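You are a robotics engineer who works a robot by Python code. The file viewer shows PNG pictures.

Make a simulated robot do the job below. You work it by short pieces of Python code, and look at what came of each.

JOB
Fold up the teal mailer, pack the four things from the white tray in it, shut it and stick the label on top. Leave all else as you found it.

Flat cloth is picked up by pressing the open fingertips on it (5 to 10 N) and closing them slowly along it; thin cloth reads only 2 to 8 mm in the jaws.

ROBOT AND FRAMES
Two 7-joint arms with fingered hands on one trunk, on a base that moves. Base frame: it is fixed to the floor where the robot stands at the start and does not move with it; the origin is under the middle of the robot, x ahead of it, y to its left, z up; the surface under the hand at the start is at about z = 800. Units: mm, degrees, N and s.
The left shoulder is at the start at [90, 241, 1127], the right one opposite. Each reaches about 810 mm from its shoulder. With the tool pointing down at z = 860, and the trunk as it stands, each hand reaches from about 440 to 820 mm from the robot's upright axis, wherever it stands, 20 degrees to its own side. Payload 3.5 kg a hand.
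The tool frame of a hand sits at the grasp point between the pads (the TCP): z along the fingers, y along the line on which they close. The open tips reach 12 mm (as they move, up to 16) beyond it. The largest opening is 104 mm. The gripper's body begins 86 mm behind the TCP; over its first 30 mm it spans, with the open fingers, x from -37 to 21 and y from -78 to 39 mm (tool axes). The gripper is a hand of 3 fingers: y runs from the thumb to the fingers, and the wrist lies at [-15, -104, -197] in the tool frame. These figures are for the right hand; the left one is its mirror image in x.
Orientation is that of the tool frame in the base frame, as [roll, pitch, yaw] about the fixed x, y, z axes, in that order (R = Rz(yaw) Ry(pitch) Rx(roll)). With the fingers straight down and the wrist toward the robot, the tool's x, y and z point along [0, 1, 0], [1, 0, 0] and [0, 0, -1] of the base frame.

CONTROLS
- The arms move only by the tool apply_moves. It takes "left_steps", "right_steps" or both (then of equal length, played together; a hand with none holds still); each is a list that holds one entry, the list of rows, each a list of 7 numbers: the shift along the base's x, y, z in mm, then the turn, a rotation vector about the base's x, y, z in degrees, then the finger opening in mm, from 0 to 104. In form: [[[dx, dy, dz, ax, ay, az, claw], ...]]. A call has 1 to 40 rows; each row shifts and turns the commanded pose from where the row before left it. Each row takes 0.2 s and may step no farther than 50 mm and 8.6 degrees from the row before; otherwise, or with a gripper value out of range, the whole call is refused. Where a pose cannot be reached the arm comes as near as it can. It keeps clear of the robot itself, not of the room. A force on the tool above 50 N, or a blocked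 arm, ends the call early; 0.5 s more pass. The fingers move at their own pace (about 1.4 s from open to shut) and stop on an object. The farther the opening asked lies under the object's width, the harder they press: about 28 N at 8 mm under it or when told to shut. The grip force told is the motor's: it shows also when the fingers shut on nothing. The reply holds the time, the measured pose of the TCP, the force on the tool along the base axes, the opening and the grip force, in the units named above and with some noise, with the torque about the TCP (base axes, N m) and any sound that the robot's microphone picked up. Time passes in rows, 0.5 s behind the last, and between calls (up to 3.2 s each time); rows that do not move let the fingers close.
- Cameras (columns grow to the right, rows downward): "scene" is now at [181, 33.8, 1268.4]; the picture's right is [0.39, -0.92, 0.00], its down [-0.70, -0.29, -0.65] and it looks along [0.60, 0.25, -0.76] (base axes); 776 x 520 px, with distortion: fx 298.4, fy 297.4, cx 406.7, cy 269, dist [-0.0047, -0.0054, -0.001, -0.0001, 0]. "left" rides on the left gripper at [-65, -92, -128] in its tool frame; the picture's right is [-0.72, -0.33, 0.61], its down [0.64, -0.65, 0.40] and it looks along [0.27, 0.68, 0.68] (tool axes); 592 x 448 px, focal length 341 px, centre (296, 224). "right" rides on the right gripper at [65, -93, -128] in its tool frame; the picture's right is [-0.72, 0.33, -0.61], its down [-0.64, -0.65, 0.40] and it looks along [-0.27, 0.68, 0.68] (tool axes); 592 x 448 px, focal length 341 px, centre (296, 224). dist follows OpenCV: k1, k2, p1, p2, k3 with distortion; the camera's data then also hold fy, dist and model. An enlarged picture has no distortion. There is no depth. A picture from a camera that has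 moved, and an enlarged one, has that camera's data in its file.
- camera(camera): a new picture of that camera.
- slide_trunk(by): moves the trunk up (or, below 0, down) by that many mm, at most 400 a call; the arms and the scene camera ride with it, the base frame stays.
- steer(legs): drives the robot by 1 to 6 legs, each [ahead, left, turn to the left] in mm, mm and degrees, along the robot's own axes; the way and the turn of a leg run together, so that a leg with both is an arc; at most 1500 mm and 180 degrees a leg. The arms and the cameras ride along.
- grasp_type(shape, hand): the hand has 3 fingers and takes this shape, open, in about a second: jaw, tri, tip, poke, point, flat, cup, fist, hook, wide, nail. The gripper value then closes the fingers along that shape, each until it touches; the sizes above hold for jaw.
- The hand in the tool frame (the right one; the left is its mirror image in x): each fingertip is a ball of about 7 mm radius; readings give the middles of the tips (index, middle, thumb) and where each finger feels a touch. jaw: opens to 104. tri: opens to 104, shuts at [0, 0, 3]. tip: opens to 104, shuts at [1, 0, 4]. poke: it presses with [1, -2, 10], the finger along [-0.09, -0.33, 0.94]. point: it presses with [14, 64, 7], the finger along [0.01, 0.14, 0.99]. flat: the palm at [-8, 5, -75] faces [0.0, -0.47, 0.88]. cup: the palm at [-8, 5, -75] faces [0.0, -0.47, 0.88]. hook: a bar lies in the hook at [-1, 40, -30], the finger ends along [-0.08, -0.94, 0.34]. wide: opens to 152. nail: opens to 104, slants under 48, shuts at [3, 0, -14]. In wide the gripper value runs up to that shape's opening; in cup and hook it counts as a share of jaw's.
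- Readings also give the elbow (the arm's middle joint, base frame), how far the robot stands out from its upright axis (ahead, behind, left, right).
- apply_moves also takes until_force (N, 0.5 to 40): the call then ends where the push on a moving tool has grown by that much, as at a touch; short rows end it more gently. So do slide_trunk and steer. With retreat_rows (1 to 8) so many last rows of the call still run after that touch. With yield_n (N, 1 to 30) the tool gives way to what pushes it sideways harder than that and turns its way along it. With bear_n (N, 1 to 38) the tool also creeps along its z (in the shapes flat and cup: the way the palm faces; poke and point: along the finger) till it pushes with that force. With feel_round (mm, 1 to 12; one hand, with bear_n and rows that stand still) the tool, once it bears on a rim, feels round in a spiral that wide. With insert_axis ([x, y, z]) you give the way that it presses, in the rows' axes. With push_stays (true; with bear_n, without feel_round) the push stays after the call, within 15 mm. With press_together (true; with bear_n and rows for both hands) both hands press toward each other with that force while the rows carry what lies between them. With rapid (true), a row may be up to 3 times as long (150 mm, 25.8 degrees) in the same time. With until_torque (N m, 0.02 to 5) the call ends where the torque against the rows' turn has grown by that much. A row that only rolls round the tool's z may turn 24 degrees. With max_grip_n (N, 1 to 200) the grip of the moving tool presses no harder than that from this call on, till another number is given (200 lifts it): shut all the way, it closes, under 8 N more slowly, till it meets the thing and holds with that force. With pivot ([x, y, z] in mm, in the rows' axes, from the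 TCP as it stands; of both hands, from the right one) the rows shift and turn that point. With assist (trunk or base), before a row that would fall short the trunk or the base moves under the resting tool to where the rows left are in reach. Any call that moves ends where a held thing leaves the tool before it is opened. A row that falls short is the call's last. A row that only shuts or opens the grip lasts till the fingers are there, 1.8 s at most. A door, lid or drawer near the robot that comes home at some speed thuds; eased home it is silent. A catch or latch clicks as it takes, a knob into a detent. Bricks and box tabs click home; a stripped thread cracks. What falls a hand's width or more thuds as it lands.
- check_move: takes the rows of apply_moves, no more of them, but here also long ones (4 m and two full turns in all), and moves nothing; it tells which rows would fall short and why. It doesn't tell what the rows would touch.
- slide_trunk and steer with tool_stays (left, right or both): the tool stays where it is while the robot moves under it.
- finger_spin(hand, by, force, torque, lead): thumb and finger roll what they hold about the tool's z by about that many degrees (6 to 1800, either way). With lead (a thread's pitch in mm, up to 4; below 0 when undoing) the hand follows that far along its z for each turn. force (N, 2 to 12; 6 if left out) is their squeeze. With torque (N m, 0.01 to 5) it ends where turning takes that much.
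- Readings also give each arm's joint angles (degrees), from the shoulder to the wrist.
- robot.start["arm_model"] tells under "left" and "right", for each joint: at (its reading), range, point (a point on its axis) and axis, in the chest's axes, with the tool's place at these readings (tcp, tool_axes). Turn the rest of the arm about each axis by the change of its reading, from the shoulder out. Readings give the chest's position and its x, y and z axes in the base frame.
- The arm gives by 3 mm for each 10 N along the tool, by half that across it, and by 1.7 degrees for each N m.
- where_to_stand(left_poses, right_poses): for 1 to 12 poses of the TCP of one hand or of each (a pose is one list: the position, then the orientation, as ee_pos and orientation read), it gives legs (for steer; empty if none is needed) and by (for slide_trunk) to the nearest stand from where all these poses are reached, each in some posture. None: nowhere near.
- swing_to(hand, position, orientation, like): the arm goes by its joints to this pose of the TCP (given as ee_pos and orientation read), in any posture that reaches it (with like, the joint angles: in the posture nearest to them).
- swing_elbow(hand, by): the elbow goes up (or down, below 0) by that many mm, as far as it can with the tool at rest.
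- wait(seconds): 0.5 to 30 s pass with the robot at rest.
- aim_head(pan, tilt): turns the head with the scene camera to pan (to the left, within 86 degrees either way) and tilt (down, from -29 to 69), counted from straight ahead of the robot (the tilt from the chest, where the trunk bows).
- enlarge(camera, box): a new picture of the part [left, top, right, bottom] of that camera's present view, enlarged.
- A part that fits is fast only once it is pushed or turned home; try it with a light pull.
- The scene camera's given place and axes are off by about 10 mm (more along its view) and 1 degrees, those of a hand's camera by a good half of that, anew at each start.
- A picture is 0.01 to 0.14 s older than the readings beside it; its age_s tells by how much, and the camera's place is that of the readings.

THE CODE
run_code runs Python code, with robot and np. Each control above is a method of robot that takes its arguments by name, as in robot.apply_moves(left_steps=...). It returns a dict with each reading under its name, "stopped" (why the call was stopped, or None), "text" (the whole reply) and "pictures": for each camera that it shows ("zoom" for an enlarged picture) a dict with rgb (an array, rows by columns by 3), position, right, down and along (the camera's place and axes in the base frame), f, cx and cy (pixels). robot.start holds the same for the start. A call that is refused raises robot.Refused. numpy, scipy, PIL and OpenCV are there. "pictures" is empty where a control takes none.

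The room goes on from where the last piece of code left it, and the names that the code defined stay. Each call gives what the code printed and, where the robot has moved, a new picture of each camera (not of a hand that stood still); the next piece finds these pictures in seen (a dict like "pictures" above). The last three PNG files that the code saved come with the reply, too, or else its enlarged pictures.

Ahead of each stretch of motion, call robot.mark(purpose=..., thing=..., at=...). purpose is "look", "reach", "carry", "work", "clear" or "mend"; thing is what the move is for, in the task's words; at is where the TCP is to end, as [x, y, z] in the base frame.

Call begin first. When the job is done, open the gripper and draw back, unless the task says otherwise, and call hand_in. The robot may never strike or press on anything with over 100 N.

Request:
begin()

```text
The code runs in /workdir/runs/start0.
time_s: 0.0
left_ee_pos: [449.6, 346.1, 943.0]
left_orientation: [180.0, 0.1, 90.0]
left_ft_force: [0.4, 0.0, 0.0]
left_ft_torque: [-0.02, -0.01, 0.0]
left_grip_width: 103.5
left_grip_force: 0.1
left_shape: jaw
left_fingertips: [[-5.5, 58.0, 2.6], [10.3, 59.0, 3.9], [0.0, -59.7, 2.0]]
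left_joint angles: [26.7, 53.6, 6.1, 133.5, 52.7, -99.9, 31.1]
left_elbow: [162.7, 484.1, 965.2]
right_ee_pos: [564.3, -61.5, 891.9]
right_orientation: [180.0, 0.0, 90.0]
right_ft_force: [0.0, -1.0, -1.0]
right_ft_torque: [-0.01, -0.01, -0.02]
right_grip_width: 103.3
right_grip_force: 0.0
right_shape: jaw
right_fingertips: [[6.9, 58.2, 2.7], [-10.5, 58.4, 3.6], [-0.3, -59.1, 1.9]]
right_joint angles: [72.8, 19.9, -62.2, 103.1, 31.0, -96.7, 63.3]
right_elbow: [354.2, -318.2, 999.3]
trunk travel left (down, up): [-225.0, 529.0]
robot x, y, heading: [3.3, 0.5, -0.0]
stands out: [640.0, 240.0, 563.0, 385.0]
chest position: [70.5, -0.1, 1129.7]
chest axes: [[0.9807, 0.0, -0.1953], [0.0, 1.0, 0.0], [0.1953, 0.0, 0.9807]]
head pan, tilt: [22.8, 49.5]
at 0 s; pictures: scene, right, left
```

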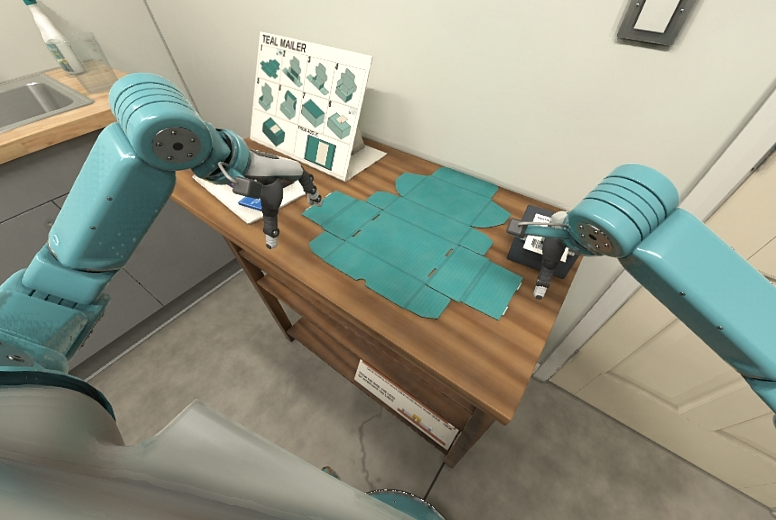

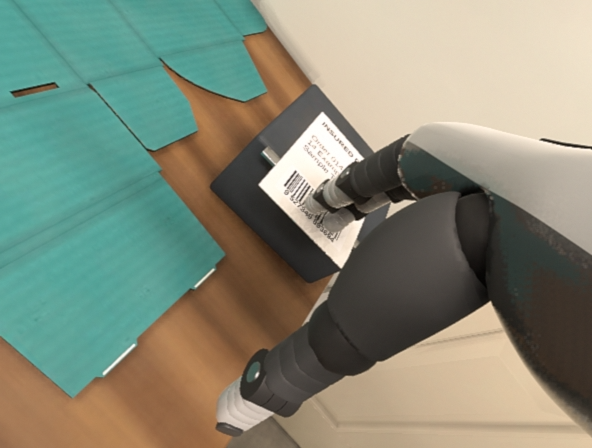

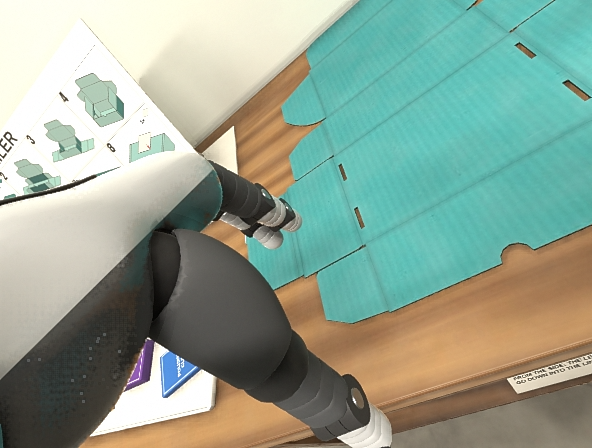

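```python
from PIL import Image
import json
def save(p,name): Image.fromarray(np.asarray(p['rgb']).astype('uint8')).save(name)
print(robot.start.keys())
print({k:(v if k!='rgb' else v.shape) for k,v in robot.start['pictures']['scene'].items()})
print(robot.start['arm_model'])
r=robot.enlarge(camera='scene',box=[240,25,390,185]); Zcard=r['pictures']['zoom']; print(r['text']); print({k:(v if k!='rgb' else v.shape) for k,v in Zcard.items()})
save(Zcard,'card.png')
r=robot.enlarge(camera='scene',box=[290,150,540,330]); Zblank=r['pictures']['zoom']; save(Zblank,'blank.png')
r=robot.enlarge(camera='scene',box=[345,350,470,455]); save(r['pictures']['zoom'],'note.png')
```

```text
dict_keys(['stopped', 'text', 'time_s', 'left_ee_pos', 'left_orientation', 'left_ft_force', 'left_ft_torque', 'left_grip_width', 'left_grip_force', 'left_shape', 'left_fingertips', 'left_joint angles', 'left_elbow', 'right_ee_pos', 'right_orientation', 'right_ft_force', 'right_ft_torque', 'right_grip_width', 'right_grip_force', 'right_shape', 'right_fingertips', 'right_joint angles', 'right_elbow', 'trunk travel left (down, up)', 'robot x, y, heading', 'stands out', 'chest position', 'chest axes', 'head pan, tilt', 'pictures', 'arm_model'])
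{'position': array([ 181. ,   33.8, 1268.4]), 'right': array([ 0.3873, -0.922 ,  0.    ]), 'down': array([-0.7013, -0.2946, -0.6491]), 'along': array([ 0.5985,  0.2514, -0.7607]), 'f': 298.4, 'cx': 406.7, 'cy': 269.0, 'fy': 297.4, 'dist': array([-0.0047, -0.0054, -0.001 , -0.0001,  0.    ]), 'model': 'radial', 'age_s': 0.055, 'rgb': (520, 776, 3)}
{'left': {'at': [26.67, 53.64, 6.12, 133.52, 52.72, -99.92, 31.1], 'range': [[-66.0, 170.0], [-23.0, 147.0], [-147.0, 147.0], [2.0, 144.0], [-164.0, 164.0], [-115.0, 115.0], [-172.0, 172.0]], 'point': [[20.0, 173.5, 0.0], [20.0, 240.5, 0.0], [44.1, 313.4, -47.9], [124.7, 485.2, -144.8], [185.6, 457.9, -79.2], [267.6, 361.6, 61.7], [308.7, 361.6, 25.1]], 'axis': [[0.0, -1.0, 0.0], [0.8936, 0.0, 0.4489], [-0.2661, -0.8053, 0.5298], [0.4547, -0.5895, -0.6676], [-0.4331, 0.5087, -0.7441], [-0.3438, -0.8564, -0.3853], [-0.7461, 0.0001, 0.6658]], 'slides': [False, False, False, False, False, False, False], 'tcp': [408.6, 346.5, -111.3], 'tool_axes': [[-0.0001, 1.0, -0.0002], [0.9808, 0.0001, 0.1952], [0.1952, -0.0001, -0.9808]]}, 'right': {'at': [72.84, 19.87, -62.23, 103.08, 31.04, -96.67, 63.29], 'range': [[-66.0, 170.0], [-23.0, 147.0], [-147.0, 147.0], [2.0, 144.0], [-164.0, 164.0], [-115.0, 115.0], [-172.0, 172.0]], 'point': [[20.0, -173.5, 0.0], [20.0, -240.5, 0.0], [101.3, -271.3, -25.1], [303.2, -319.1, -73.5], [349.9, -244.2, -42.4], [389.7, -76.2, 35.2], [430.8, -76.2, -1.4]], 'axis': [[0.0, -1.0, 0.0], [-0.2951, 0.0, -0.9555], [0.8986, -0.34, -0.2775], [0.1098, -0.4381, 0.8922], [0.2105, 0.8875, 0.4099], [0.5949, -0.449, 0.6667], [0.746, -0.0003, -0.6659]], 'slides': [False, False, False, False, False, False, False], 'tcp': [530.6, -61.1, -137.9], 'tool_axes': [[-0.0002, 1.0, -0.0006], [0.9808, 0.0003, 0.1951], [0.1951, -0.0006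, -0.9808]]}}
3.20 times; it has an f, cx and cy of its own
{'position': array([ 181. ,   33.8, 1268.4]), 'right': array([ 0.3873, -0.922 ,  0.    ]), 'down': array([-0.7013, -0.2946, -0.6491]), 'along': array([ 0.5985,  0.2514, -0.7607]), 'f': 954.9, 'cx': 683.7, 'cy': 789.0, 'age_s': 0.055, 'rgb': (519, 776, 3)}
at 0 s; pictures: card.png, blank.png, note.png
```

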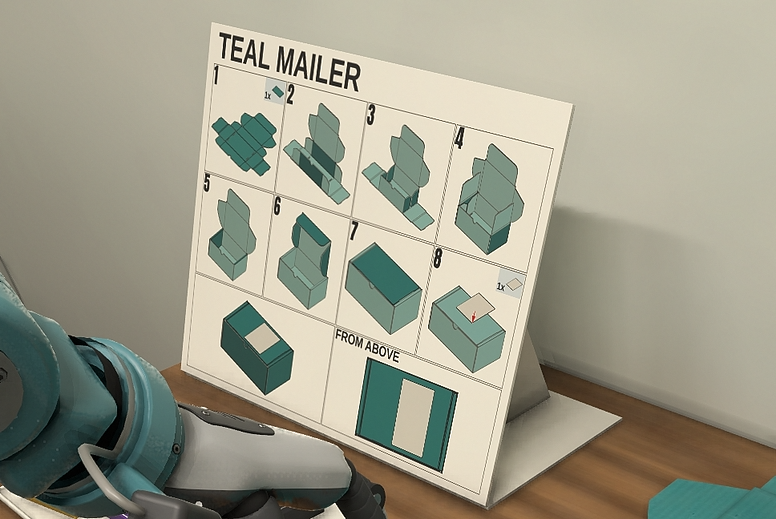

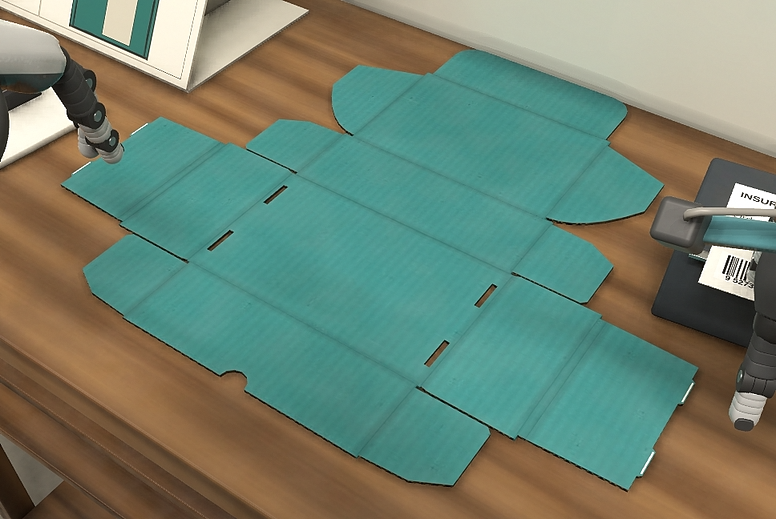

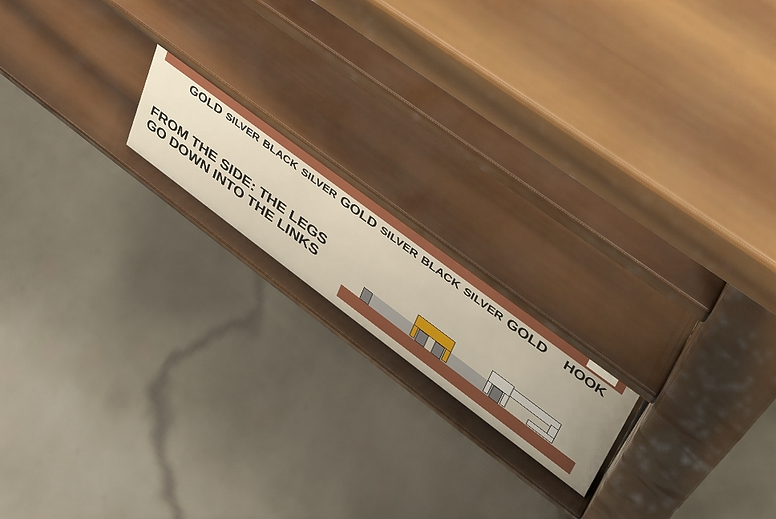

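```python
r=robot.enlarge(camera='scene',box=[250,40,320,90]); save(r['pictures']['zoom'],'c1.png')
r=robot.enlarge(camera='scene',box=[300,50,375,110]); save(r['pictures']['zoom'],'c2.png')
r=robot.enlarge(camera='scene',box=[245,75,365,175]); save(r['pictures']['zoom'],'c3.png')
```

```text
at 0 s; pictures: c1.png, c2.png, c3.png
```

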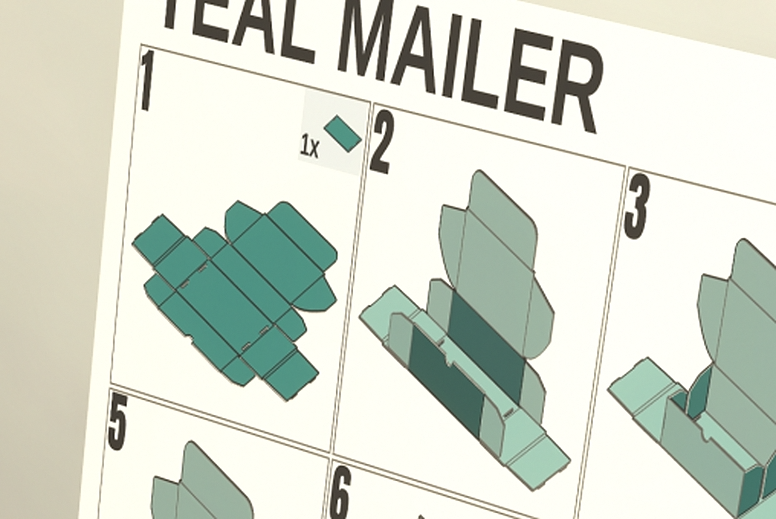

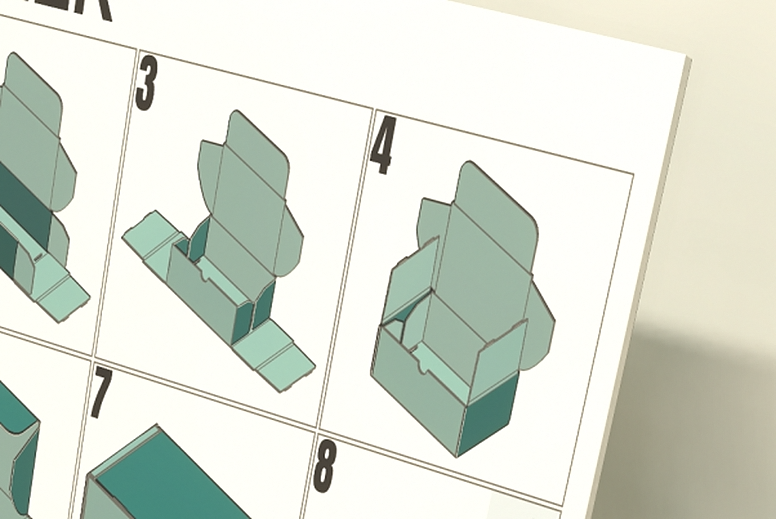

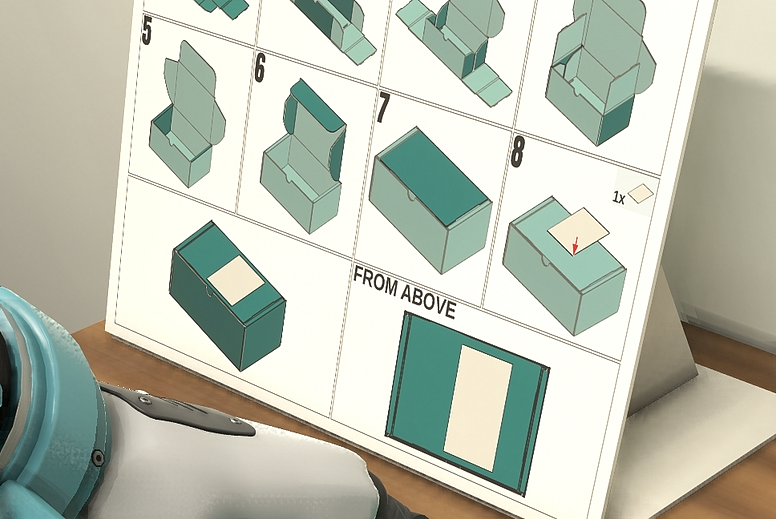

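```python
r=robot.enlarge(camera='scene',box=[170,140,320,240]); save(r['pictures']['zoom'],'tray.png')
r=robot.enlarge(camera='scene',box=[480,180,610,300]); save(r['pictures']['zoom'],'label.png')
r=robot.enlarge(camera='right',box=[190,70,430,300]); save(r['pictures']['zoom'],'label2.png')
```

```text
at 0 s; pictures: tray.png, label.png, label2.png
```

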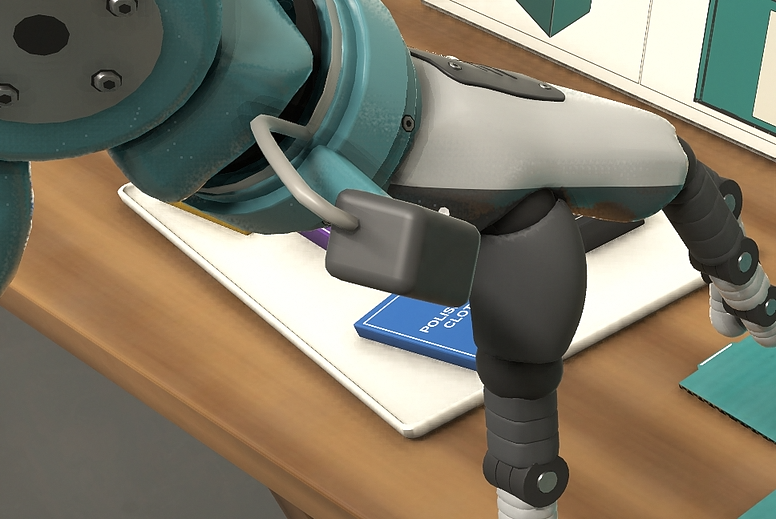

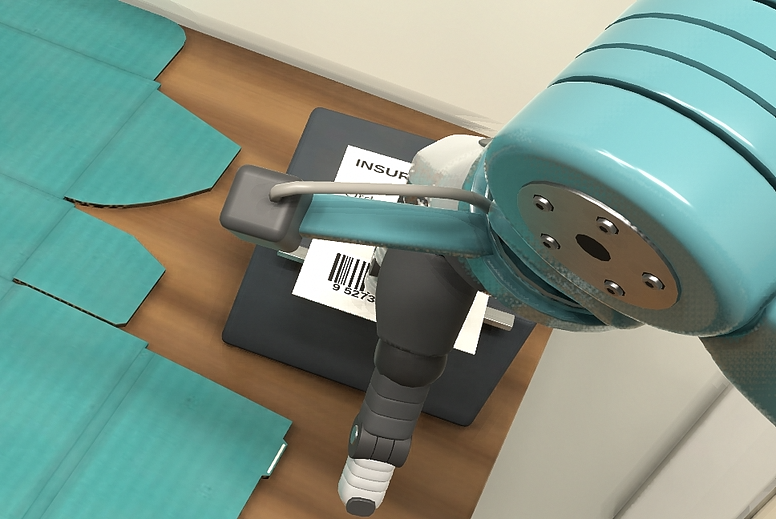

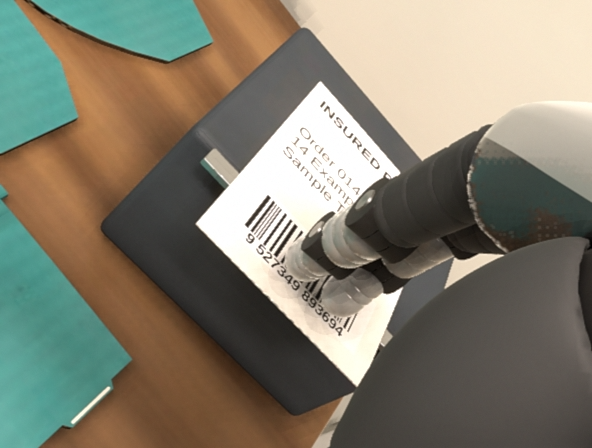

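```python
import cv2
from scipy.spatial.transform import Rotation as Rot
np.set_printoptions(precision=1,suppress=True,linewidth=160)
def proj(p,P):
    P=np.asarray(P,float); d=P-np.asarray(p['position'])
    x=d@np.asarray(p['right']); y=d@np.asarray(p['down']); z=d@np.asarray(p['along'])
    x=x/z;y=y/z
    if 'dist' in p:
        k1,k2,p1,p2,k3=p['dist']; r2=x*x+y*y; g=1+k1*r2+k2*r2**2+k3*r2**3
        x,y=x*g+2*p1*x*y+p2*(r2+2*x*x), y*g+p1*(r2+2*y*y)+2*p2*x*y
    return np.stack([p['cx']+p['f']*x,p['cy']+p.get('fy',p['f'])*y],-1)
def ray(p,u,v):
    x=(u-p['cx'])/p['f']; y=(v-p['cy'])/p.get('fy',p['f'])
    if 'dist' in p:
        K=np.array([[p['f'],0,p['cx']],[0,p.get('fy',p['f']),p['cy']],[0,0,1]])
        x,y=cv2.undistortPoints(np.array([[[u,v]]],float),K,np.array(p['dist']))[0,0]
    d=np.asarray(p['along'])+x*np.asarray(p['right'])+y*np.asarray(p['down'])
    return np.asarray(p['position'],float),d/np.linalg.norm(d)
def bp(p,u,v,z=800):
    o,d=ray(p,u,v); return o+d*(z-o[2])/d[2]
def tri(obs):
    A=np.zeros((3,3));b=np.zeros(3);rs=[]
    for p,u,v in obs:
        o,d=ray(p,u,v); M=np.eye(3)-np.outer(d,d); A+=M;b+=M@o; rs.append((o,M))
    X=np.linalg.solve(A,b); return X,[round(float(np.linalg.norm(M@(X-o))),1) for o,M in rs]
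def ortho(p,x0,x1,y0,y1,z=800,s=1.5,grid=50):
    # image: up=+x, left=+y
    H=int((x1-x0)*s);W=int((y1-y0)*s)
    X=x1-np.arange(H)/s;Y=y1-np.arange(W)/s
    P=np.stack(np.broadcast_arrays(X[:,None],Y[None,:],z),-1).astype(float)
    uv=proj(p,P).astype('float32')
    im=cv2.remap(np.asarray(p['rgb']).astype('uint8'),uv[...,0],uv[...,1],cv2.INTER_CUBIC)
    if grid:
        for x in range(int(np.ceil(x0/grid))*grid,int(x1),grid):
            r=int((x1-x)*s); cv2.line(im,(0,r),(12,r),(255,255,0),1); cv2.putText(im,str(x),(14,r+4),0,0.4,(255,255,0),1)
            for y in range(int(np.ceil(y0/grid))*grid,int(y1),grid):
                c=int((y1-y)*s); cv2.drawMarker(im,(c,r),(255,0,0),cv2.MARKER_CROSS,6,1)
        for y in range(int(np.ceil(y0/grid))*grid,int(y1),grid):
            c=int((y1-y)*s); cv2.putText(im,str(y),(c-12,H-4),0,0.4,(255,255,0),1)
    return im
S0=robot.start['pictures']
Image.fromarray(ortho(Zblank,350,820,-60,560,s=1.7)).save('o1.png')
Image.fromarray(ortho(S0['scene'],250,900,-250,950,s=1.0)).save('o2.png')
Image.fromarray(ortho(S0['left'],350,820,-60,560,s=1.7)).save('o3.png')
```

```text
at 0 s; pictures: o1.png, o2.png, o3.png
```

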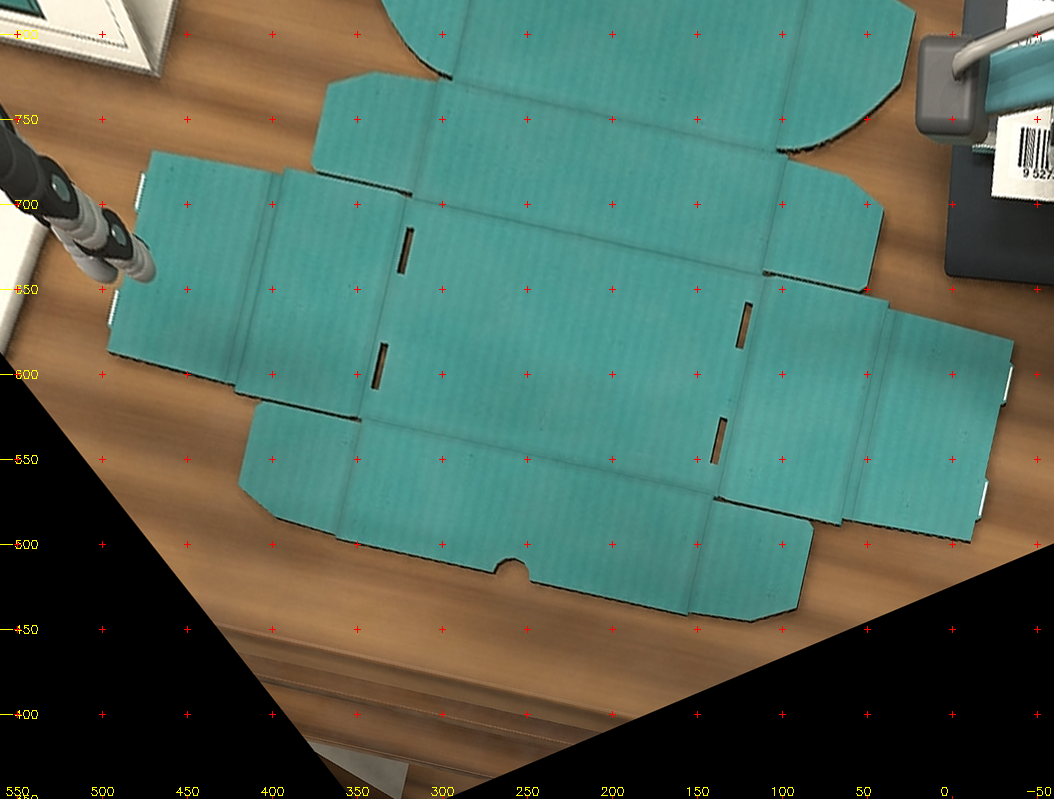

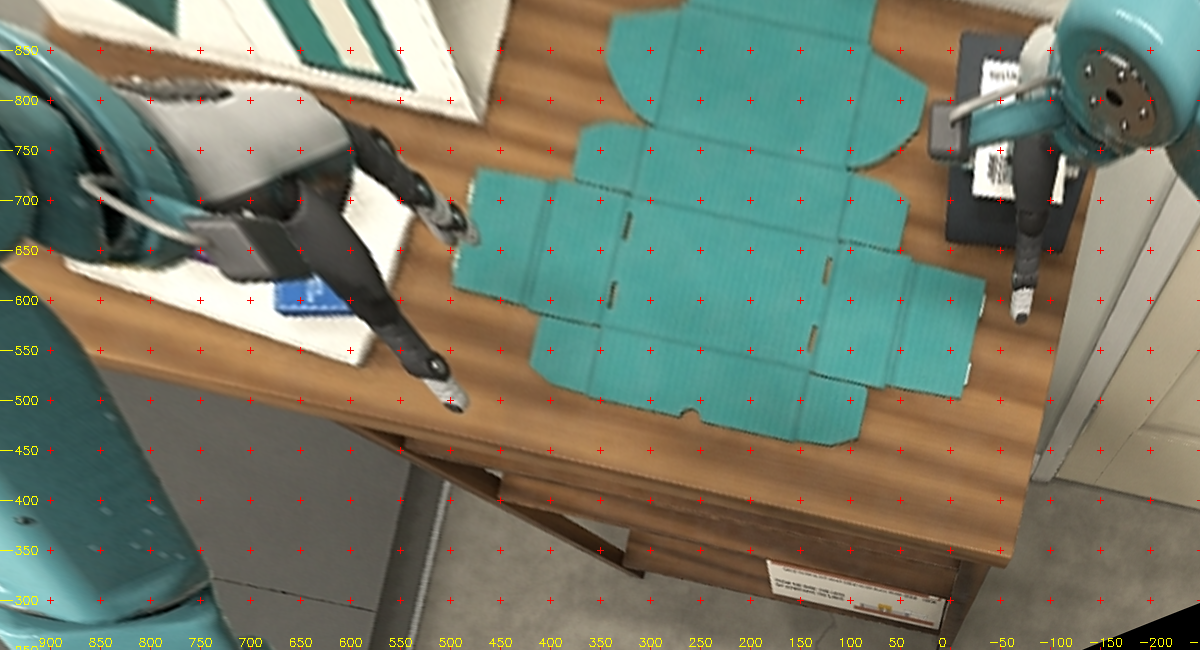

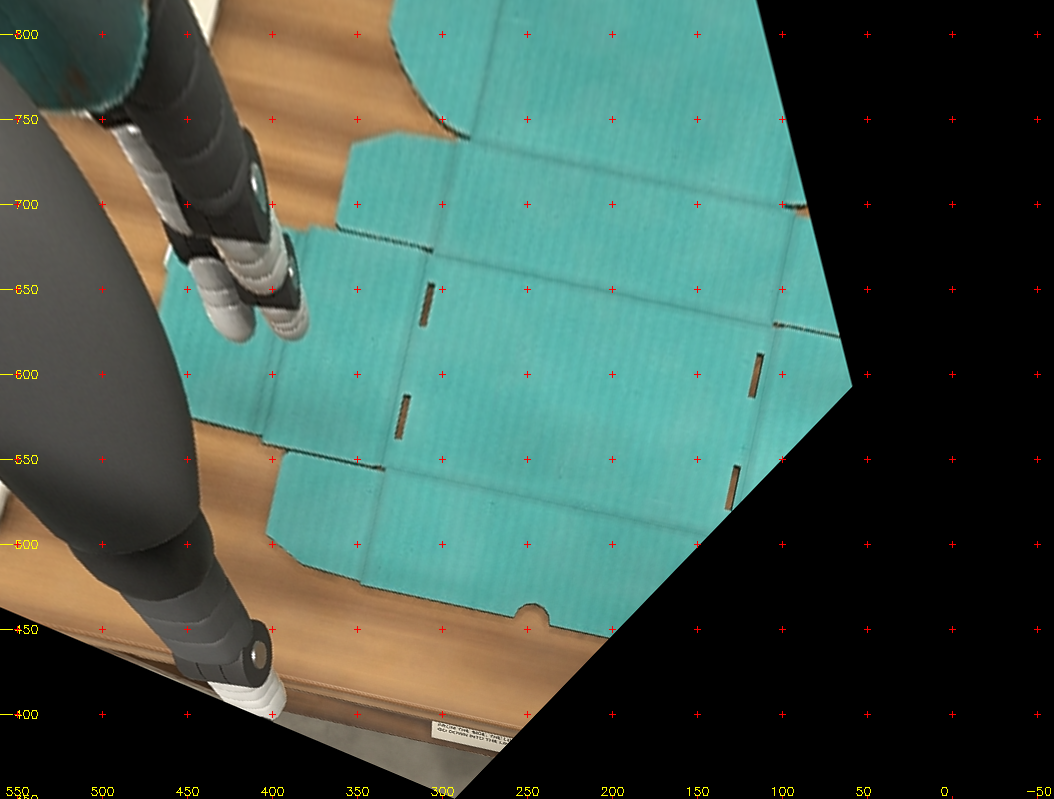

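```python
r=robot.enlarge(camera='scene',box=[295,180,415,260]); Za=r['pictures']['zoom']; save(Za,'a.png')
r=robot.enlarge(camera='scene',box=[405,225,535,325]); Zb=r['pictures']['zoom']; save(Zb,'b.png')
r=robot.enlarge(camera='scene',box=[385,160,525,250]); Zc=r['pictures']['zoom']; save(Zc,'c.png')
```

```text
at 0 s; pictures: a.png, b.png, c.png
```

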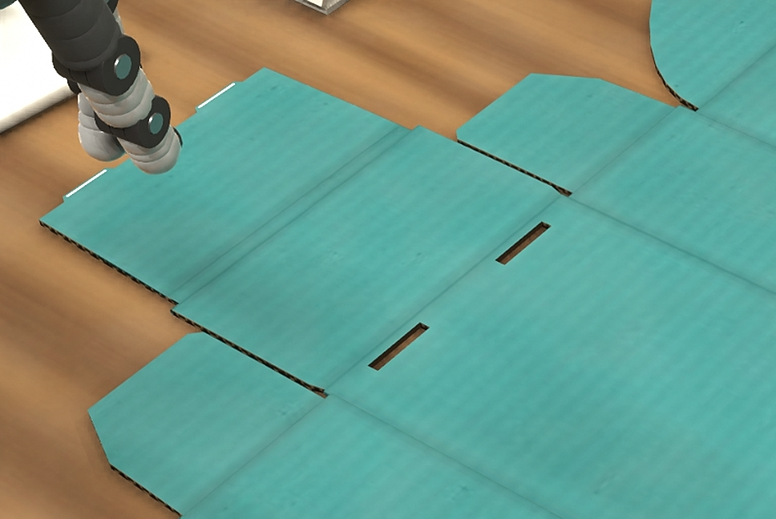

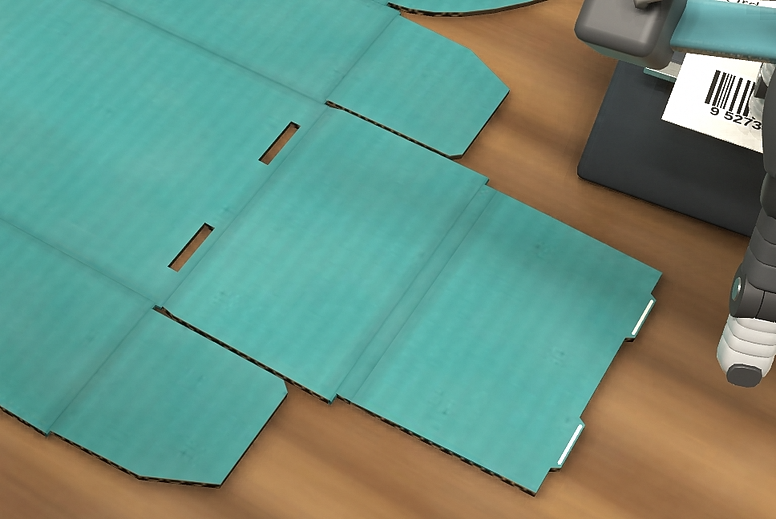

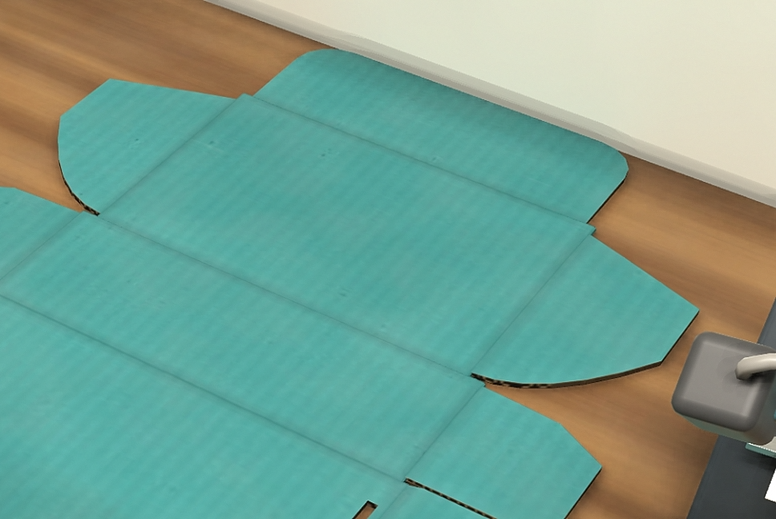

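```python
r=robot.enlarge(camera='left',box=[260,110,560,340]); Zd=r['pictures']['zoom']; save(Zd,'d.png')
r=robot.enlarge(camera='right',box=[0,0,280,210]); Ze=r['pictures']['zoom']; save(Ze,'e.png')
r=robot.enlarge(camera='right',box=[0,200,280,410]); Zf=r['pictures']['zoom']; save(Zf,'f.png')
```

```text
at 0 s; pictures: d.png, e.png, f.png
```

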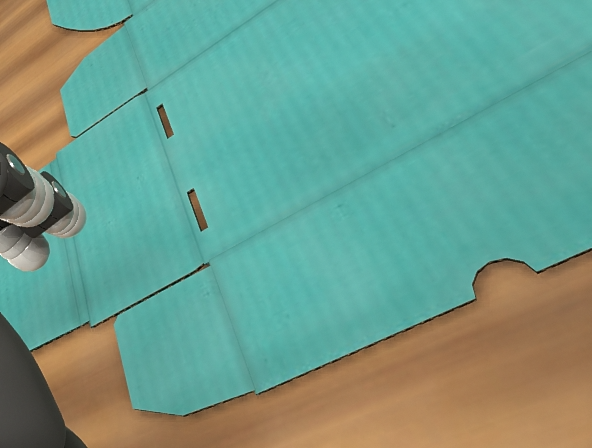

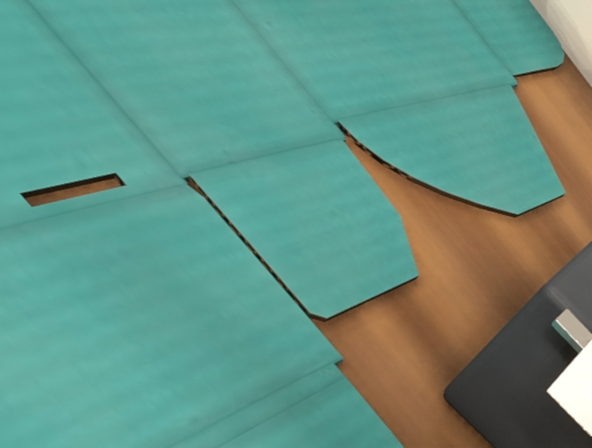

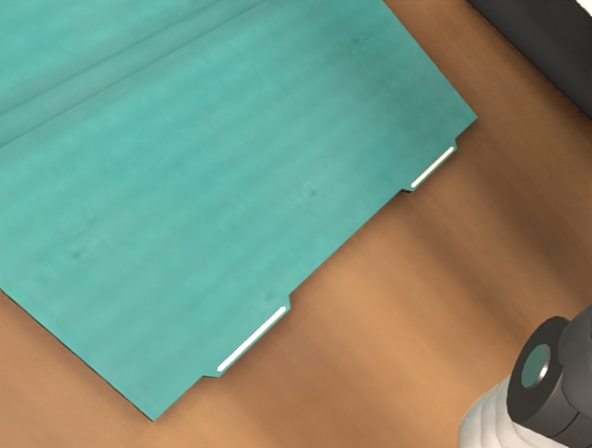

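```python
C={'BL':[(Za,570,193),(Zd,147,90)],'FL':[(Za,327,394),(Zd,209,264)],'slotBL':[(Za,504,264),(Zd,174,136)],
'earFL1':[(Za,89,410),(Zd,134,407)],'earFL2':[(Za,111,465),(Zd,184,414)],'earBL':[(Za,531,73),(Zd,61,89)],'sideL':[(Za,171,310),(Zd,91,326)],
'fwL':[(Za,181,515),(Zd,257,393)],
'BR':[(Zb,327,101),(Ze,185,177)],'earBR':[(Zb,509,91),(Ze,418,276)],'sideR':[(Zb,488,180),(Ze,342,359)],
'inRfar':[(Zb,662,273),(Zf,477,118)],'inRnear':[(Zb,535,492),(Zf,153,420)],'wing1':[(Zc,699,311),(Ze,565,193)],'wing2':[(Zc,661,362),(Ze,517,213)],'lidc':[(Zc,595,229),(Ze,518,84)],
'lidh':[(Zc,471,373),(Ze,337,122)],'slotBR':[(Zb,292,122),(Ze,118,173)]}
for k,v in C.items(): print(k,*tri(v))
for c in ['left','right']:
    print({k:v for k,v in S0[c].items() if k!='rgb'})
```

```text
BL [679.3 306.8 808.1] [11.7, 11.7]
FL [535.  326.5 830. ] [10.7, 10.7]
slotBL [628.  308.9 814. ] [11.6, 11.6]
earFL1 [482.8 374.2 857.2] [8.5, 8.5]
earFL2 [470.6 359.3 851.7] [8.0, 8.0]
earBL [747.9 355.5 803.6] [11.3, 11.3]
sideL [541.4 386.8 840.5] [10.1, 10.1]
fwL [464.2 332.7 846.4] [8.9, 8.9]
BR [656.1 110.1 804. ] [0.1, 0.1]
earBR [721.7  40.5 778.2] [0.9, 0.9]
sideR [652.8  36.1 787.5] [1.1, 1.1]
inRfar [607.8 -37.6 813.9] [3.2, 3.2]
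inRnear [493.7 -13.3 812.7] [3.7, 3.7]
wing1 [777.8  19.6 827.1] [2.7, 2.7]
wing2 [757.8  28.6 813.4] [2.8, 2.8]
lidc [828.5  72.7 819.8] [2.9, 2.9]
lidh [731.3 103.  802.9] [1.5, 1.5]
slotBR [639.5 120.4 803.1] [0.3, 0.3]
{'position': array([ 355.8,  280.7, 1070.3]), 'right': array([-0.3, -0.7, -0.6]), 'down': array([-0.7,  0.6, -0.4]), 'along': array([ 0.7,  0.3, -0.7]), 'f': 340.7, 'cx': 296.0, 'cy': 224.0, 'age_s': 0.049}
{'position': array([ 471.6,    2.8, 1022. ]), 'right': array([ 0.3, -0.7,  0.6]), 'down': array([-0.7, -0.6, -0.4]), 'along': array([ 0.7, -0.3, -0.7]), 'f': 340.7, 'cx': 296.0, 'cy': 224.0, 'age_s': 0.033}
at 0 s; pictures: none, as the robot has not moved
```

```python
def Rm(o): return Rot.from_euler('xyz',o,degrees=True).as_matrix()
def tips(st,h):
    R=Rm(st[h+'_orientation']); return np.array(st[h+'_ee_pos'])+np.array(st[h+'_fingertips'])@R.T
def zoom(cam,box): return robot.enlarge(camera=cam,box=[int(b) for b in box])['pictures']['zoom']
def zat(cam,base,P,w=60):
    u,v=proj(base,P); return zoom(cam,[u-w,v-w*2/3,u+w,v+w*2/3])
def draw(p,pts,rad=None,col=(255,0,0),im=None):
    im=np.ascontiguousarray(np.asarray(p['rgb']).astype('uint8')).copy() if im is None else im
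    for P in pts:
        u,v=proj(p,P); 
        if not(np.isfinite(u) and abs(u)<1e4 and abs(v)<1e4): continue
        cv2.drawMarker(im,(int(round(u)),int(round(v))),col,cv2.MARKER_CROSS,8,1)
        if rad: 
            z=(np.array(P)-p['position'])@p['along']; cv2.circle(im,(int(round(u)),int(round(v))),int(abs(rad*p['f']/z)),col,1)
    return im
st0=robot.start
TL=tips(st0,'left');TR=tips(st0,'right'); print(TL,TR)
Z0={}
Z0['sL']=zoom('scene',[250,180,340,260]); Z0['sR']=zoom('scene',[500,250,590,310])
Z0['l1']=zoom('left',[230,170,330,260]); Z0['l2']=zoom('left',[310,370,420,447])
Z0['r1']=zoom('right',[280,160,380,250]); Z0['r2']=zoom('right',[190,360,300,447])
Image.fromarray(np.hstack([draw(Z0['sL'],TL,7),draw(Z0['sR'],TR,7)[:519]]) if Z0['sL']['rgb'].shape==Z0['sR']['rgb'].shape else draw(Z0['sL'],TL,7)).save('a.png')
Image.fromarray(np.hstack([draw(Z0['l1'],TL,7),draw(Z0['l2'],TL,7)])).save('b.png')
Image.fromarray(np.hstack([draw(Z0['r1'],TR,7),draw(Z0['r2'],TR,7)])).save('c.png')
Z0['tiles']=[zoom('scene',[u,v,u+129,v+86]) for u in (295,355,410) for v in (160,200,245)]
Z0['ltiles']=[zoom('left',[u,v,u+180,v+135]) for u in (260,410) for v in (0,100,200)]
print([Z0[k]['rgb'].shape for k in ['sL','sR','l1','l2','r1','r2']])
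```

```text
[[507.6 340.6 940.4]
 [508.6 356.4 939.1]
 [389.9 346.1 941. ]] [[622.5 -54.6 889.2]
 [622.7 -72.  888.3]
 [505.2 -61.8 890. ]]
[(519, 776, 3), (519, 776, 3), (448, 592, 3), (448, 592, 3), (448, 592, 3), (448, 592, 3)]
at 0 s; pictures: a.png, b.png, c.png
```

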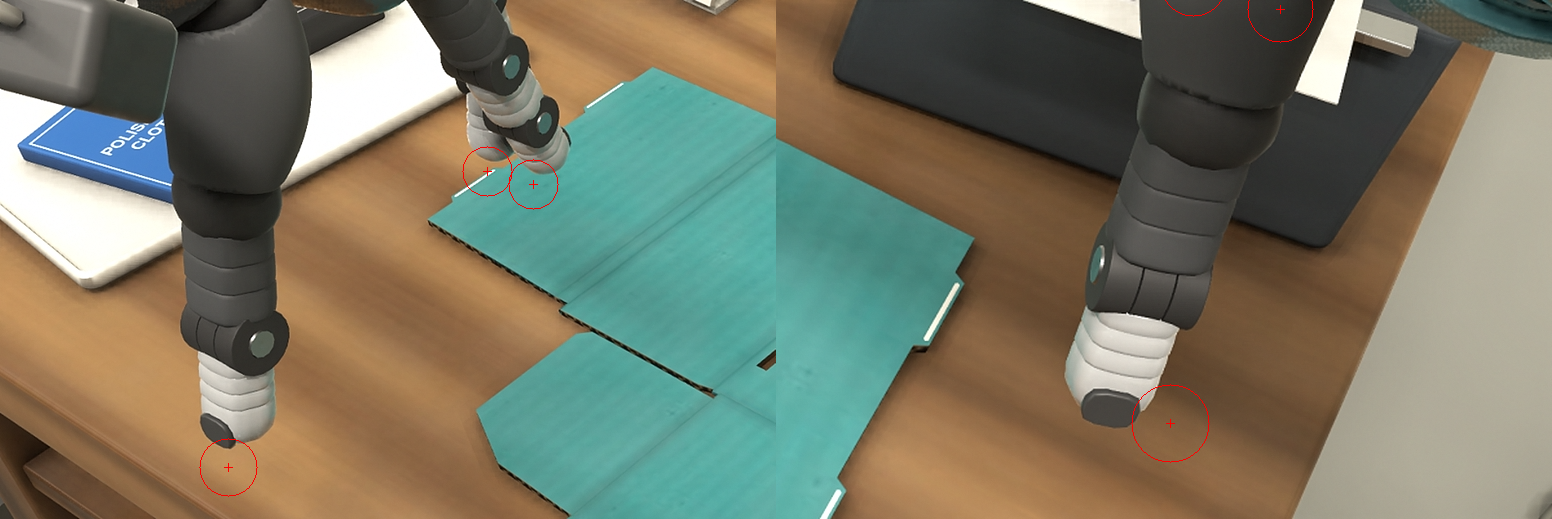

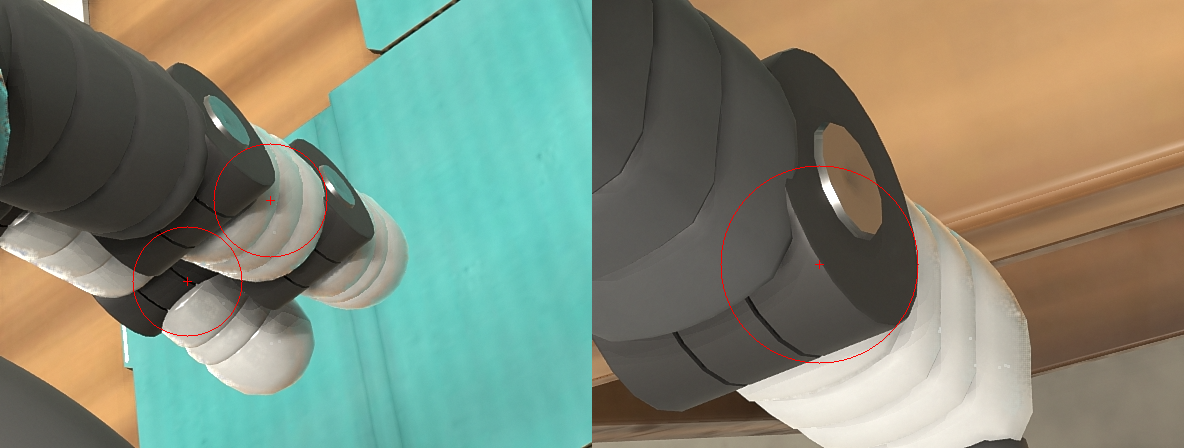

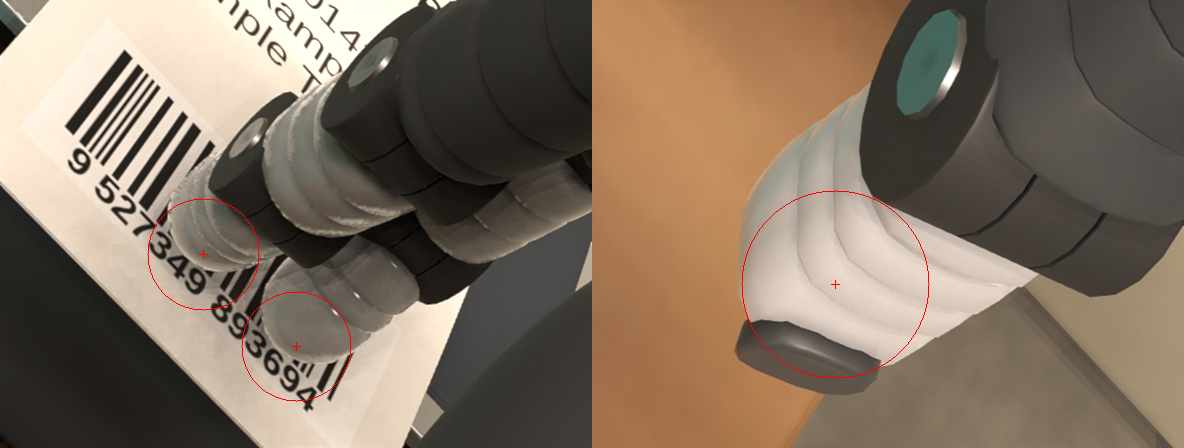

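```python
from scipy.optimize import least_squares
CAL={'scene':np.zeros(6),'left':np.zeros(6),'right':np.zeros(6)}
def corr(p,c):
    R=np.stack([p['right'],p['down'],p['along']],1).astype(float)
    U,_,Vt=np.linalg.svd(R);R=U@Vt
    R2=R@Rot.from_rotvec(np.radians(c[3:])).as_matrix()
    q=dict(p); q['position']=np.asarray(p['position'])+R@c[:3]; q['right'],q['down'],q['along']=R2.T; return q
KNOWN=[('scene',Z0['sL'],TL[2],(240,412),1.5),('scene',Z0['sL'],TL[0],(539,152),1.0),('scene',Z0['sL'],TL[1],(490,138),1.0),('scene',Z0['sR'],TR[2],(336,385),1.5),
('left',Z0['l1'],TL[0],(356,257),1),('left',Z0['l1'],TL[1],(262,340),1),('left',Z0['l2'],TL[2],(343,375),2),
('right',Z0['r1'],TR[0],(218,222),1),('right',Z0['r1'],TR[1],(314,310),1),('right',Z0['r2'],TR[2],(243,275),1.5)]
OBS={k:[('scene',)+v[0],('left' if v[1][0] is Zd else 'right',)+v[1]] for k,v in C.items()}
FLAT=['BL','FL','slotBL','BR','slotBR']
def bundle(ztab=None,verbose=True):
    names=list(OBS); X0=np.array([tri([(corr(p,CAL[c]),u,v) for c,p,u,v in OBS[k]])[0] for k in names])
    def res(x):
        cal={'scene':x[:6],'left':x[6:12],'right':x[12:18]}; zt=x[18]; X=x[19:].reshape(-1,3); r=[]
        r+=list(cal['scene']/[7,7,12,.8,.8,.8])+list(cal['left']/[4,4,6,.5,.5,.5])+list(cal['right']/[4,4,6,.5,.5,.5])
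        r.append((zt-(803 if ztab is None else ztab))/(15 if ztab is None else 0.5))
        def e(c,p,P,uv):
            q=corr(p,cal[c]); z=(P-q['position'])@q['along']; return (proj(q,P)-np.array(uv))*z/q['f']
        for c,p,P,uv,s in KNOWN: r+=list(e(c,p,np.array(P),uv)/s)
        for k,P in zip(names,X):
            for c,p,u,v in OBS[k]: r+=list(e(c,p,P,(u,v))/0.7)
            if k in FLAT: r.append((P[2]-zt)/0.5)
        return np.array(r)
    s=least_squares(res,np.r_[CAL['scene'],CAL['left'],CAL['right'],803,X0.ravel()],loss='soft_l1')
    x=s.x; CAL['scene'],CAL['left'],CAL['right']=x[:6],x[6:12],x[12:18]
    PT=dict(zip(names,x[19:].reshape(-1,3)))
    if verbose:
        print('cost',s.cost,'zt',x[18]); print({k:np.round(v,2).tolist() for k,v in CAL.items()})
        for k in names: print(k,PT[k],tri([(corr(p,CAL[c]),u,v) for c,p,u,v in OBS[k]])[1])
    return PT
PT=bundle()
sc=corr(S0['scene'],CAL['scene'])
for n,(u,v,z) in {'cab1':(240,272,0),'cab2':(90,372,0),'ctr1':(0,162,900),'ctr2':(115,118,900),'legFL':(290,342,0),'legFR':(452,468,0),'tFR':(510,420,800),'tFL':(170,195,800),'tBR':(580,218,800),'tB':(370,137,800),'base':(400,492,250)}.items(): print(n,bp(sc,u,v,z))
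```

```text
cost 10.794910961876441 zt 802.479836498872
{'scene': [3.25, 9.28, -11.71, 0.03, 0.08, -0.93], 'left': [-8.49, -6.13, 0.17, 0.36, -0.45, -0.9], 'right': [-1.59, 2.78, 5.69, -0.43, 0.03, -0.39]}
BL [692.6 310.3 802.4] [0.2, 0.2]
FL [558.7 337.6 802.5] [0.3, 0.3]
slotBL [645.1 313.8 802.5] [0.3, 0.3]
earFL1 [517.8 406.5 804.5] [0.1, 0.1]
earFL2 [500.2 385.3 803.2] [0.3, 0.3]
earBL [753.4 357.8 805.1] [0.2, 0.2]
sideL [573.5 411.  803.3] [0.3, 0.3]
fwL [487.9 349.5 806.1] [0.5, 0.5]
BR [651.  103.1 802.5] [0.1, 0.1]
earBR [692.   32.4 800.5] [0.0, 0.0]
sideR [636.6  28.6 800.1] [0.1, 0.1]
inRfar [610.8 -45.1 805. ] [0.1, 0.1]
inRnear [494.2 -21.  802.9] [0.1, 0.1]
wing1 [805.5  14.8 803.4] [0.2, 0.2]
wing2 [758.5  23.2 807.7] [0.1, 0.1]
lidc [848.5  70.7 801.9] [0.2, 0.2]
lidh [725.8  96.6 801.3] [0.1, 0.1]
slotBR [633.9 112.9 802.4] [0.4, 0.4]
cab1 [ 776.1 1275.     0. ]
cab2 [  74.2 1458.5    0. ]
ctr1 [ 373.5 1172.9  900. ]
ctr2 [ 644.6 1140.7  900. ]
legFL [543.6 758.6   0. ]
legFR [373.7 -78.9   0. ]
tFR [334.9 -72.9 800. ]
tFL [522.1 846.6 800. ]
tBR [ 866.  -144.2  800. ]
tB [1023.5  523.2  800. ]
base [222.7  55.7 250. ]
at 0 s; pictures: none, as the robot has not moved
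```

```python
robot.mark(purpose='reach',thing='teal mailer',at=[585,165,892])
r=robot.steer(legs=[[9.5,335,-11.4]])
r=robot.aim_head(pan=8,tilt=47)
print(r['text']); st=r
```

```text
time_s: 3.6
left_ee_pos: [550.2, 587.9, 941.7]
left_orientation: [180.0, 0.0, 78.8]
left_ft_force: [0.4, 0.4, -0.1]
left_ft_torque: [0.01, -0.03, 0.01]
left_grip_width: 103.5
left_grip_force: 0.1
left_shape: jaw
left_fingertips: [[-5.5, 58.0, 2.6], [10.3, 59.0, 3.9], [0.0, -59.7, 2.0]]
left_joint angles: [26.7, 53.6, 6.1, 133.5, 52.7, -99.9, 31.1]
left_elbow: [298.2, 779.0, 963.3]
right_ee_pos: [583.2, 165.4, 893.4]
right_orientation: [-179.9, -0.1, 78.7]
right_ft_force: [0.1, -0.2, -0.2]
right_ft_torque: [-0.01, -0.03, -0.03]
right_grip_width: 103.3
right_grip_force: 0.1
right_shape: jaw
right_fingertips: [[6.9, 58.2, 2.7], [-10.5, 58.4, 3.6], [-0.3, -59.1, 1.9]]
right_joint angles: [72.8, 19.9, -62.2, 103.1, 31.0, -96.7, 63.3]
right_elbow: [326.8, -44.1, 1000.4]
trunk travel left (down, up): [-225.0, 529.0]
robot x, y, heading: [43.8, 338.0, -11.2]
stands out: [640.0, 240.0, 563.0, 385.0]
chest position: [110.7, 321.2, 1129.7]
chest axes: [[0.9621, -0.1903, -0.1953], [0.194, 0.981, 0.0], [0.1916, -0.0379, 0.9807]]
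head pan, tilt: [8.0, 47.1]
at 4 s; pictures: scene, right, left
```

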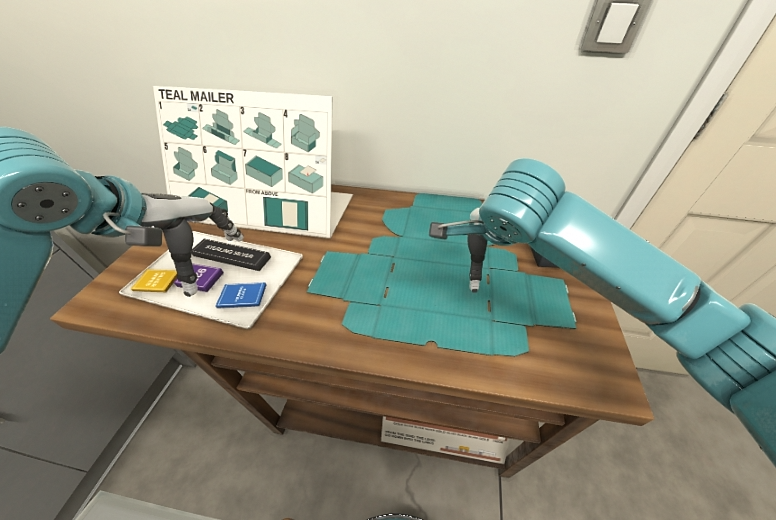

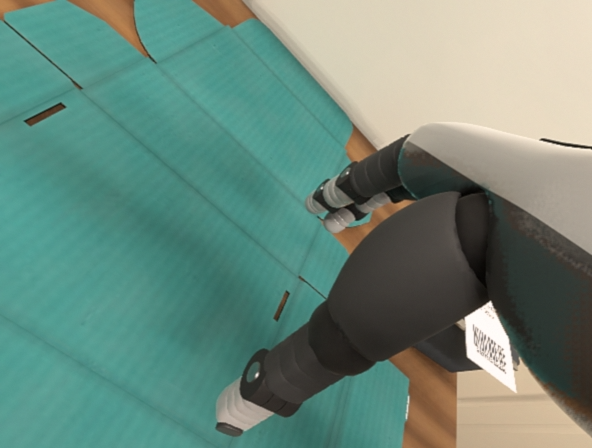

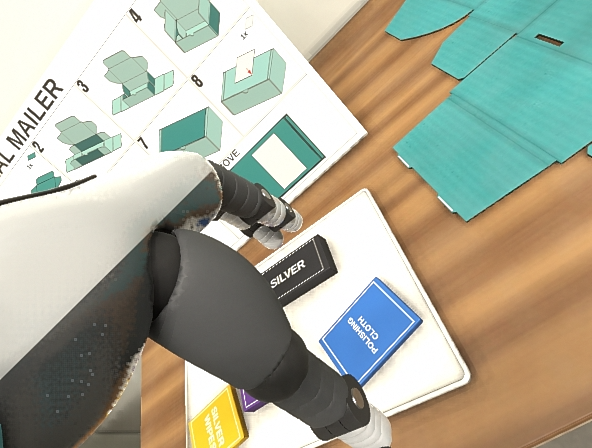

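```python
st1=st; S1=dict(seen)
Z1={}
Z1['L']=zoom('scene',[295,225,430,315]); save(Z1['L'],'a.png')
Z1['F']=zoom('scene',[330,280,465,370]); save(Z1['F'],'b.png')
Z1['R']=zoom('scene',[455,260,600,365]); save(Z1['R'],'c.png')
```

```text
at 4 s; pictures: a.png, b.png, c.png
```

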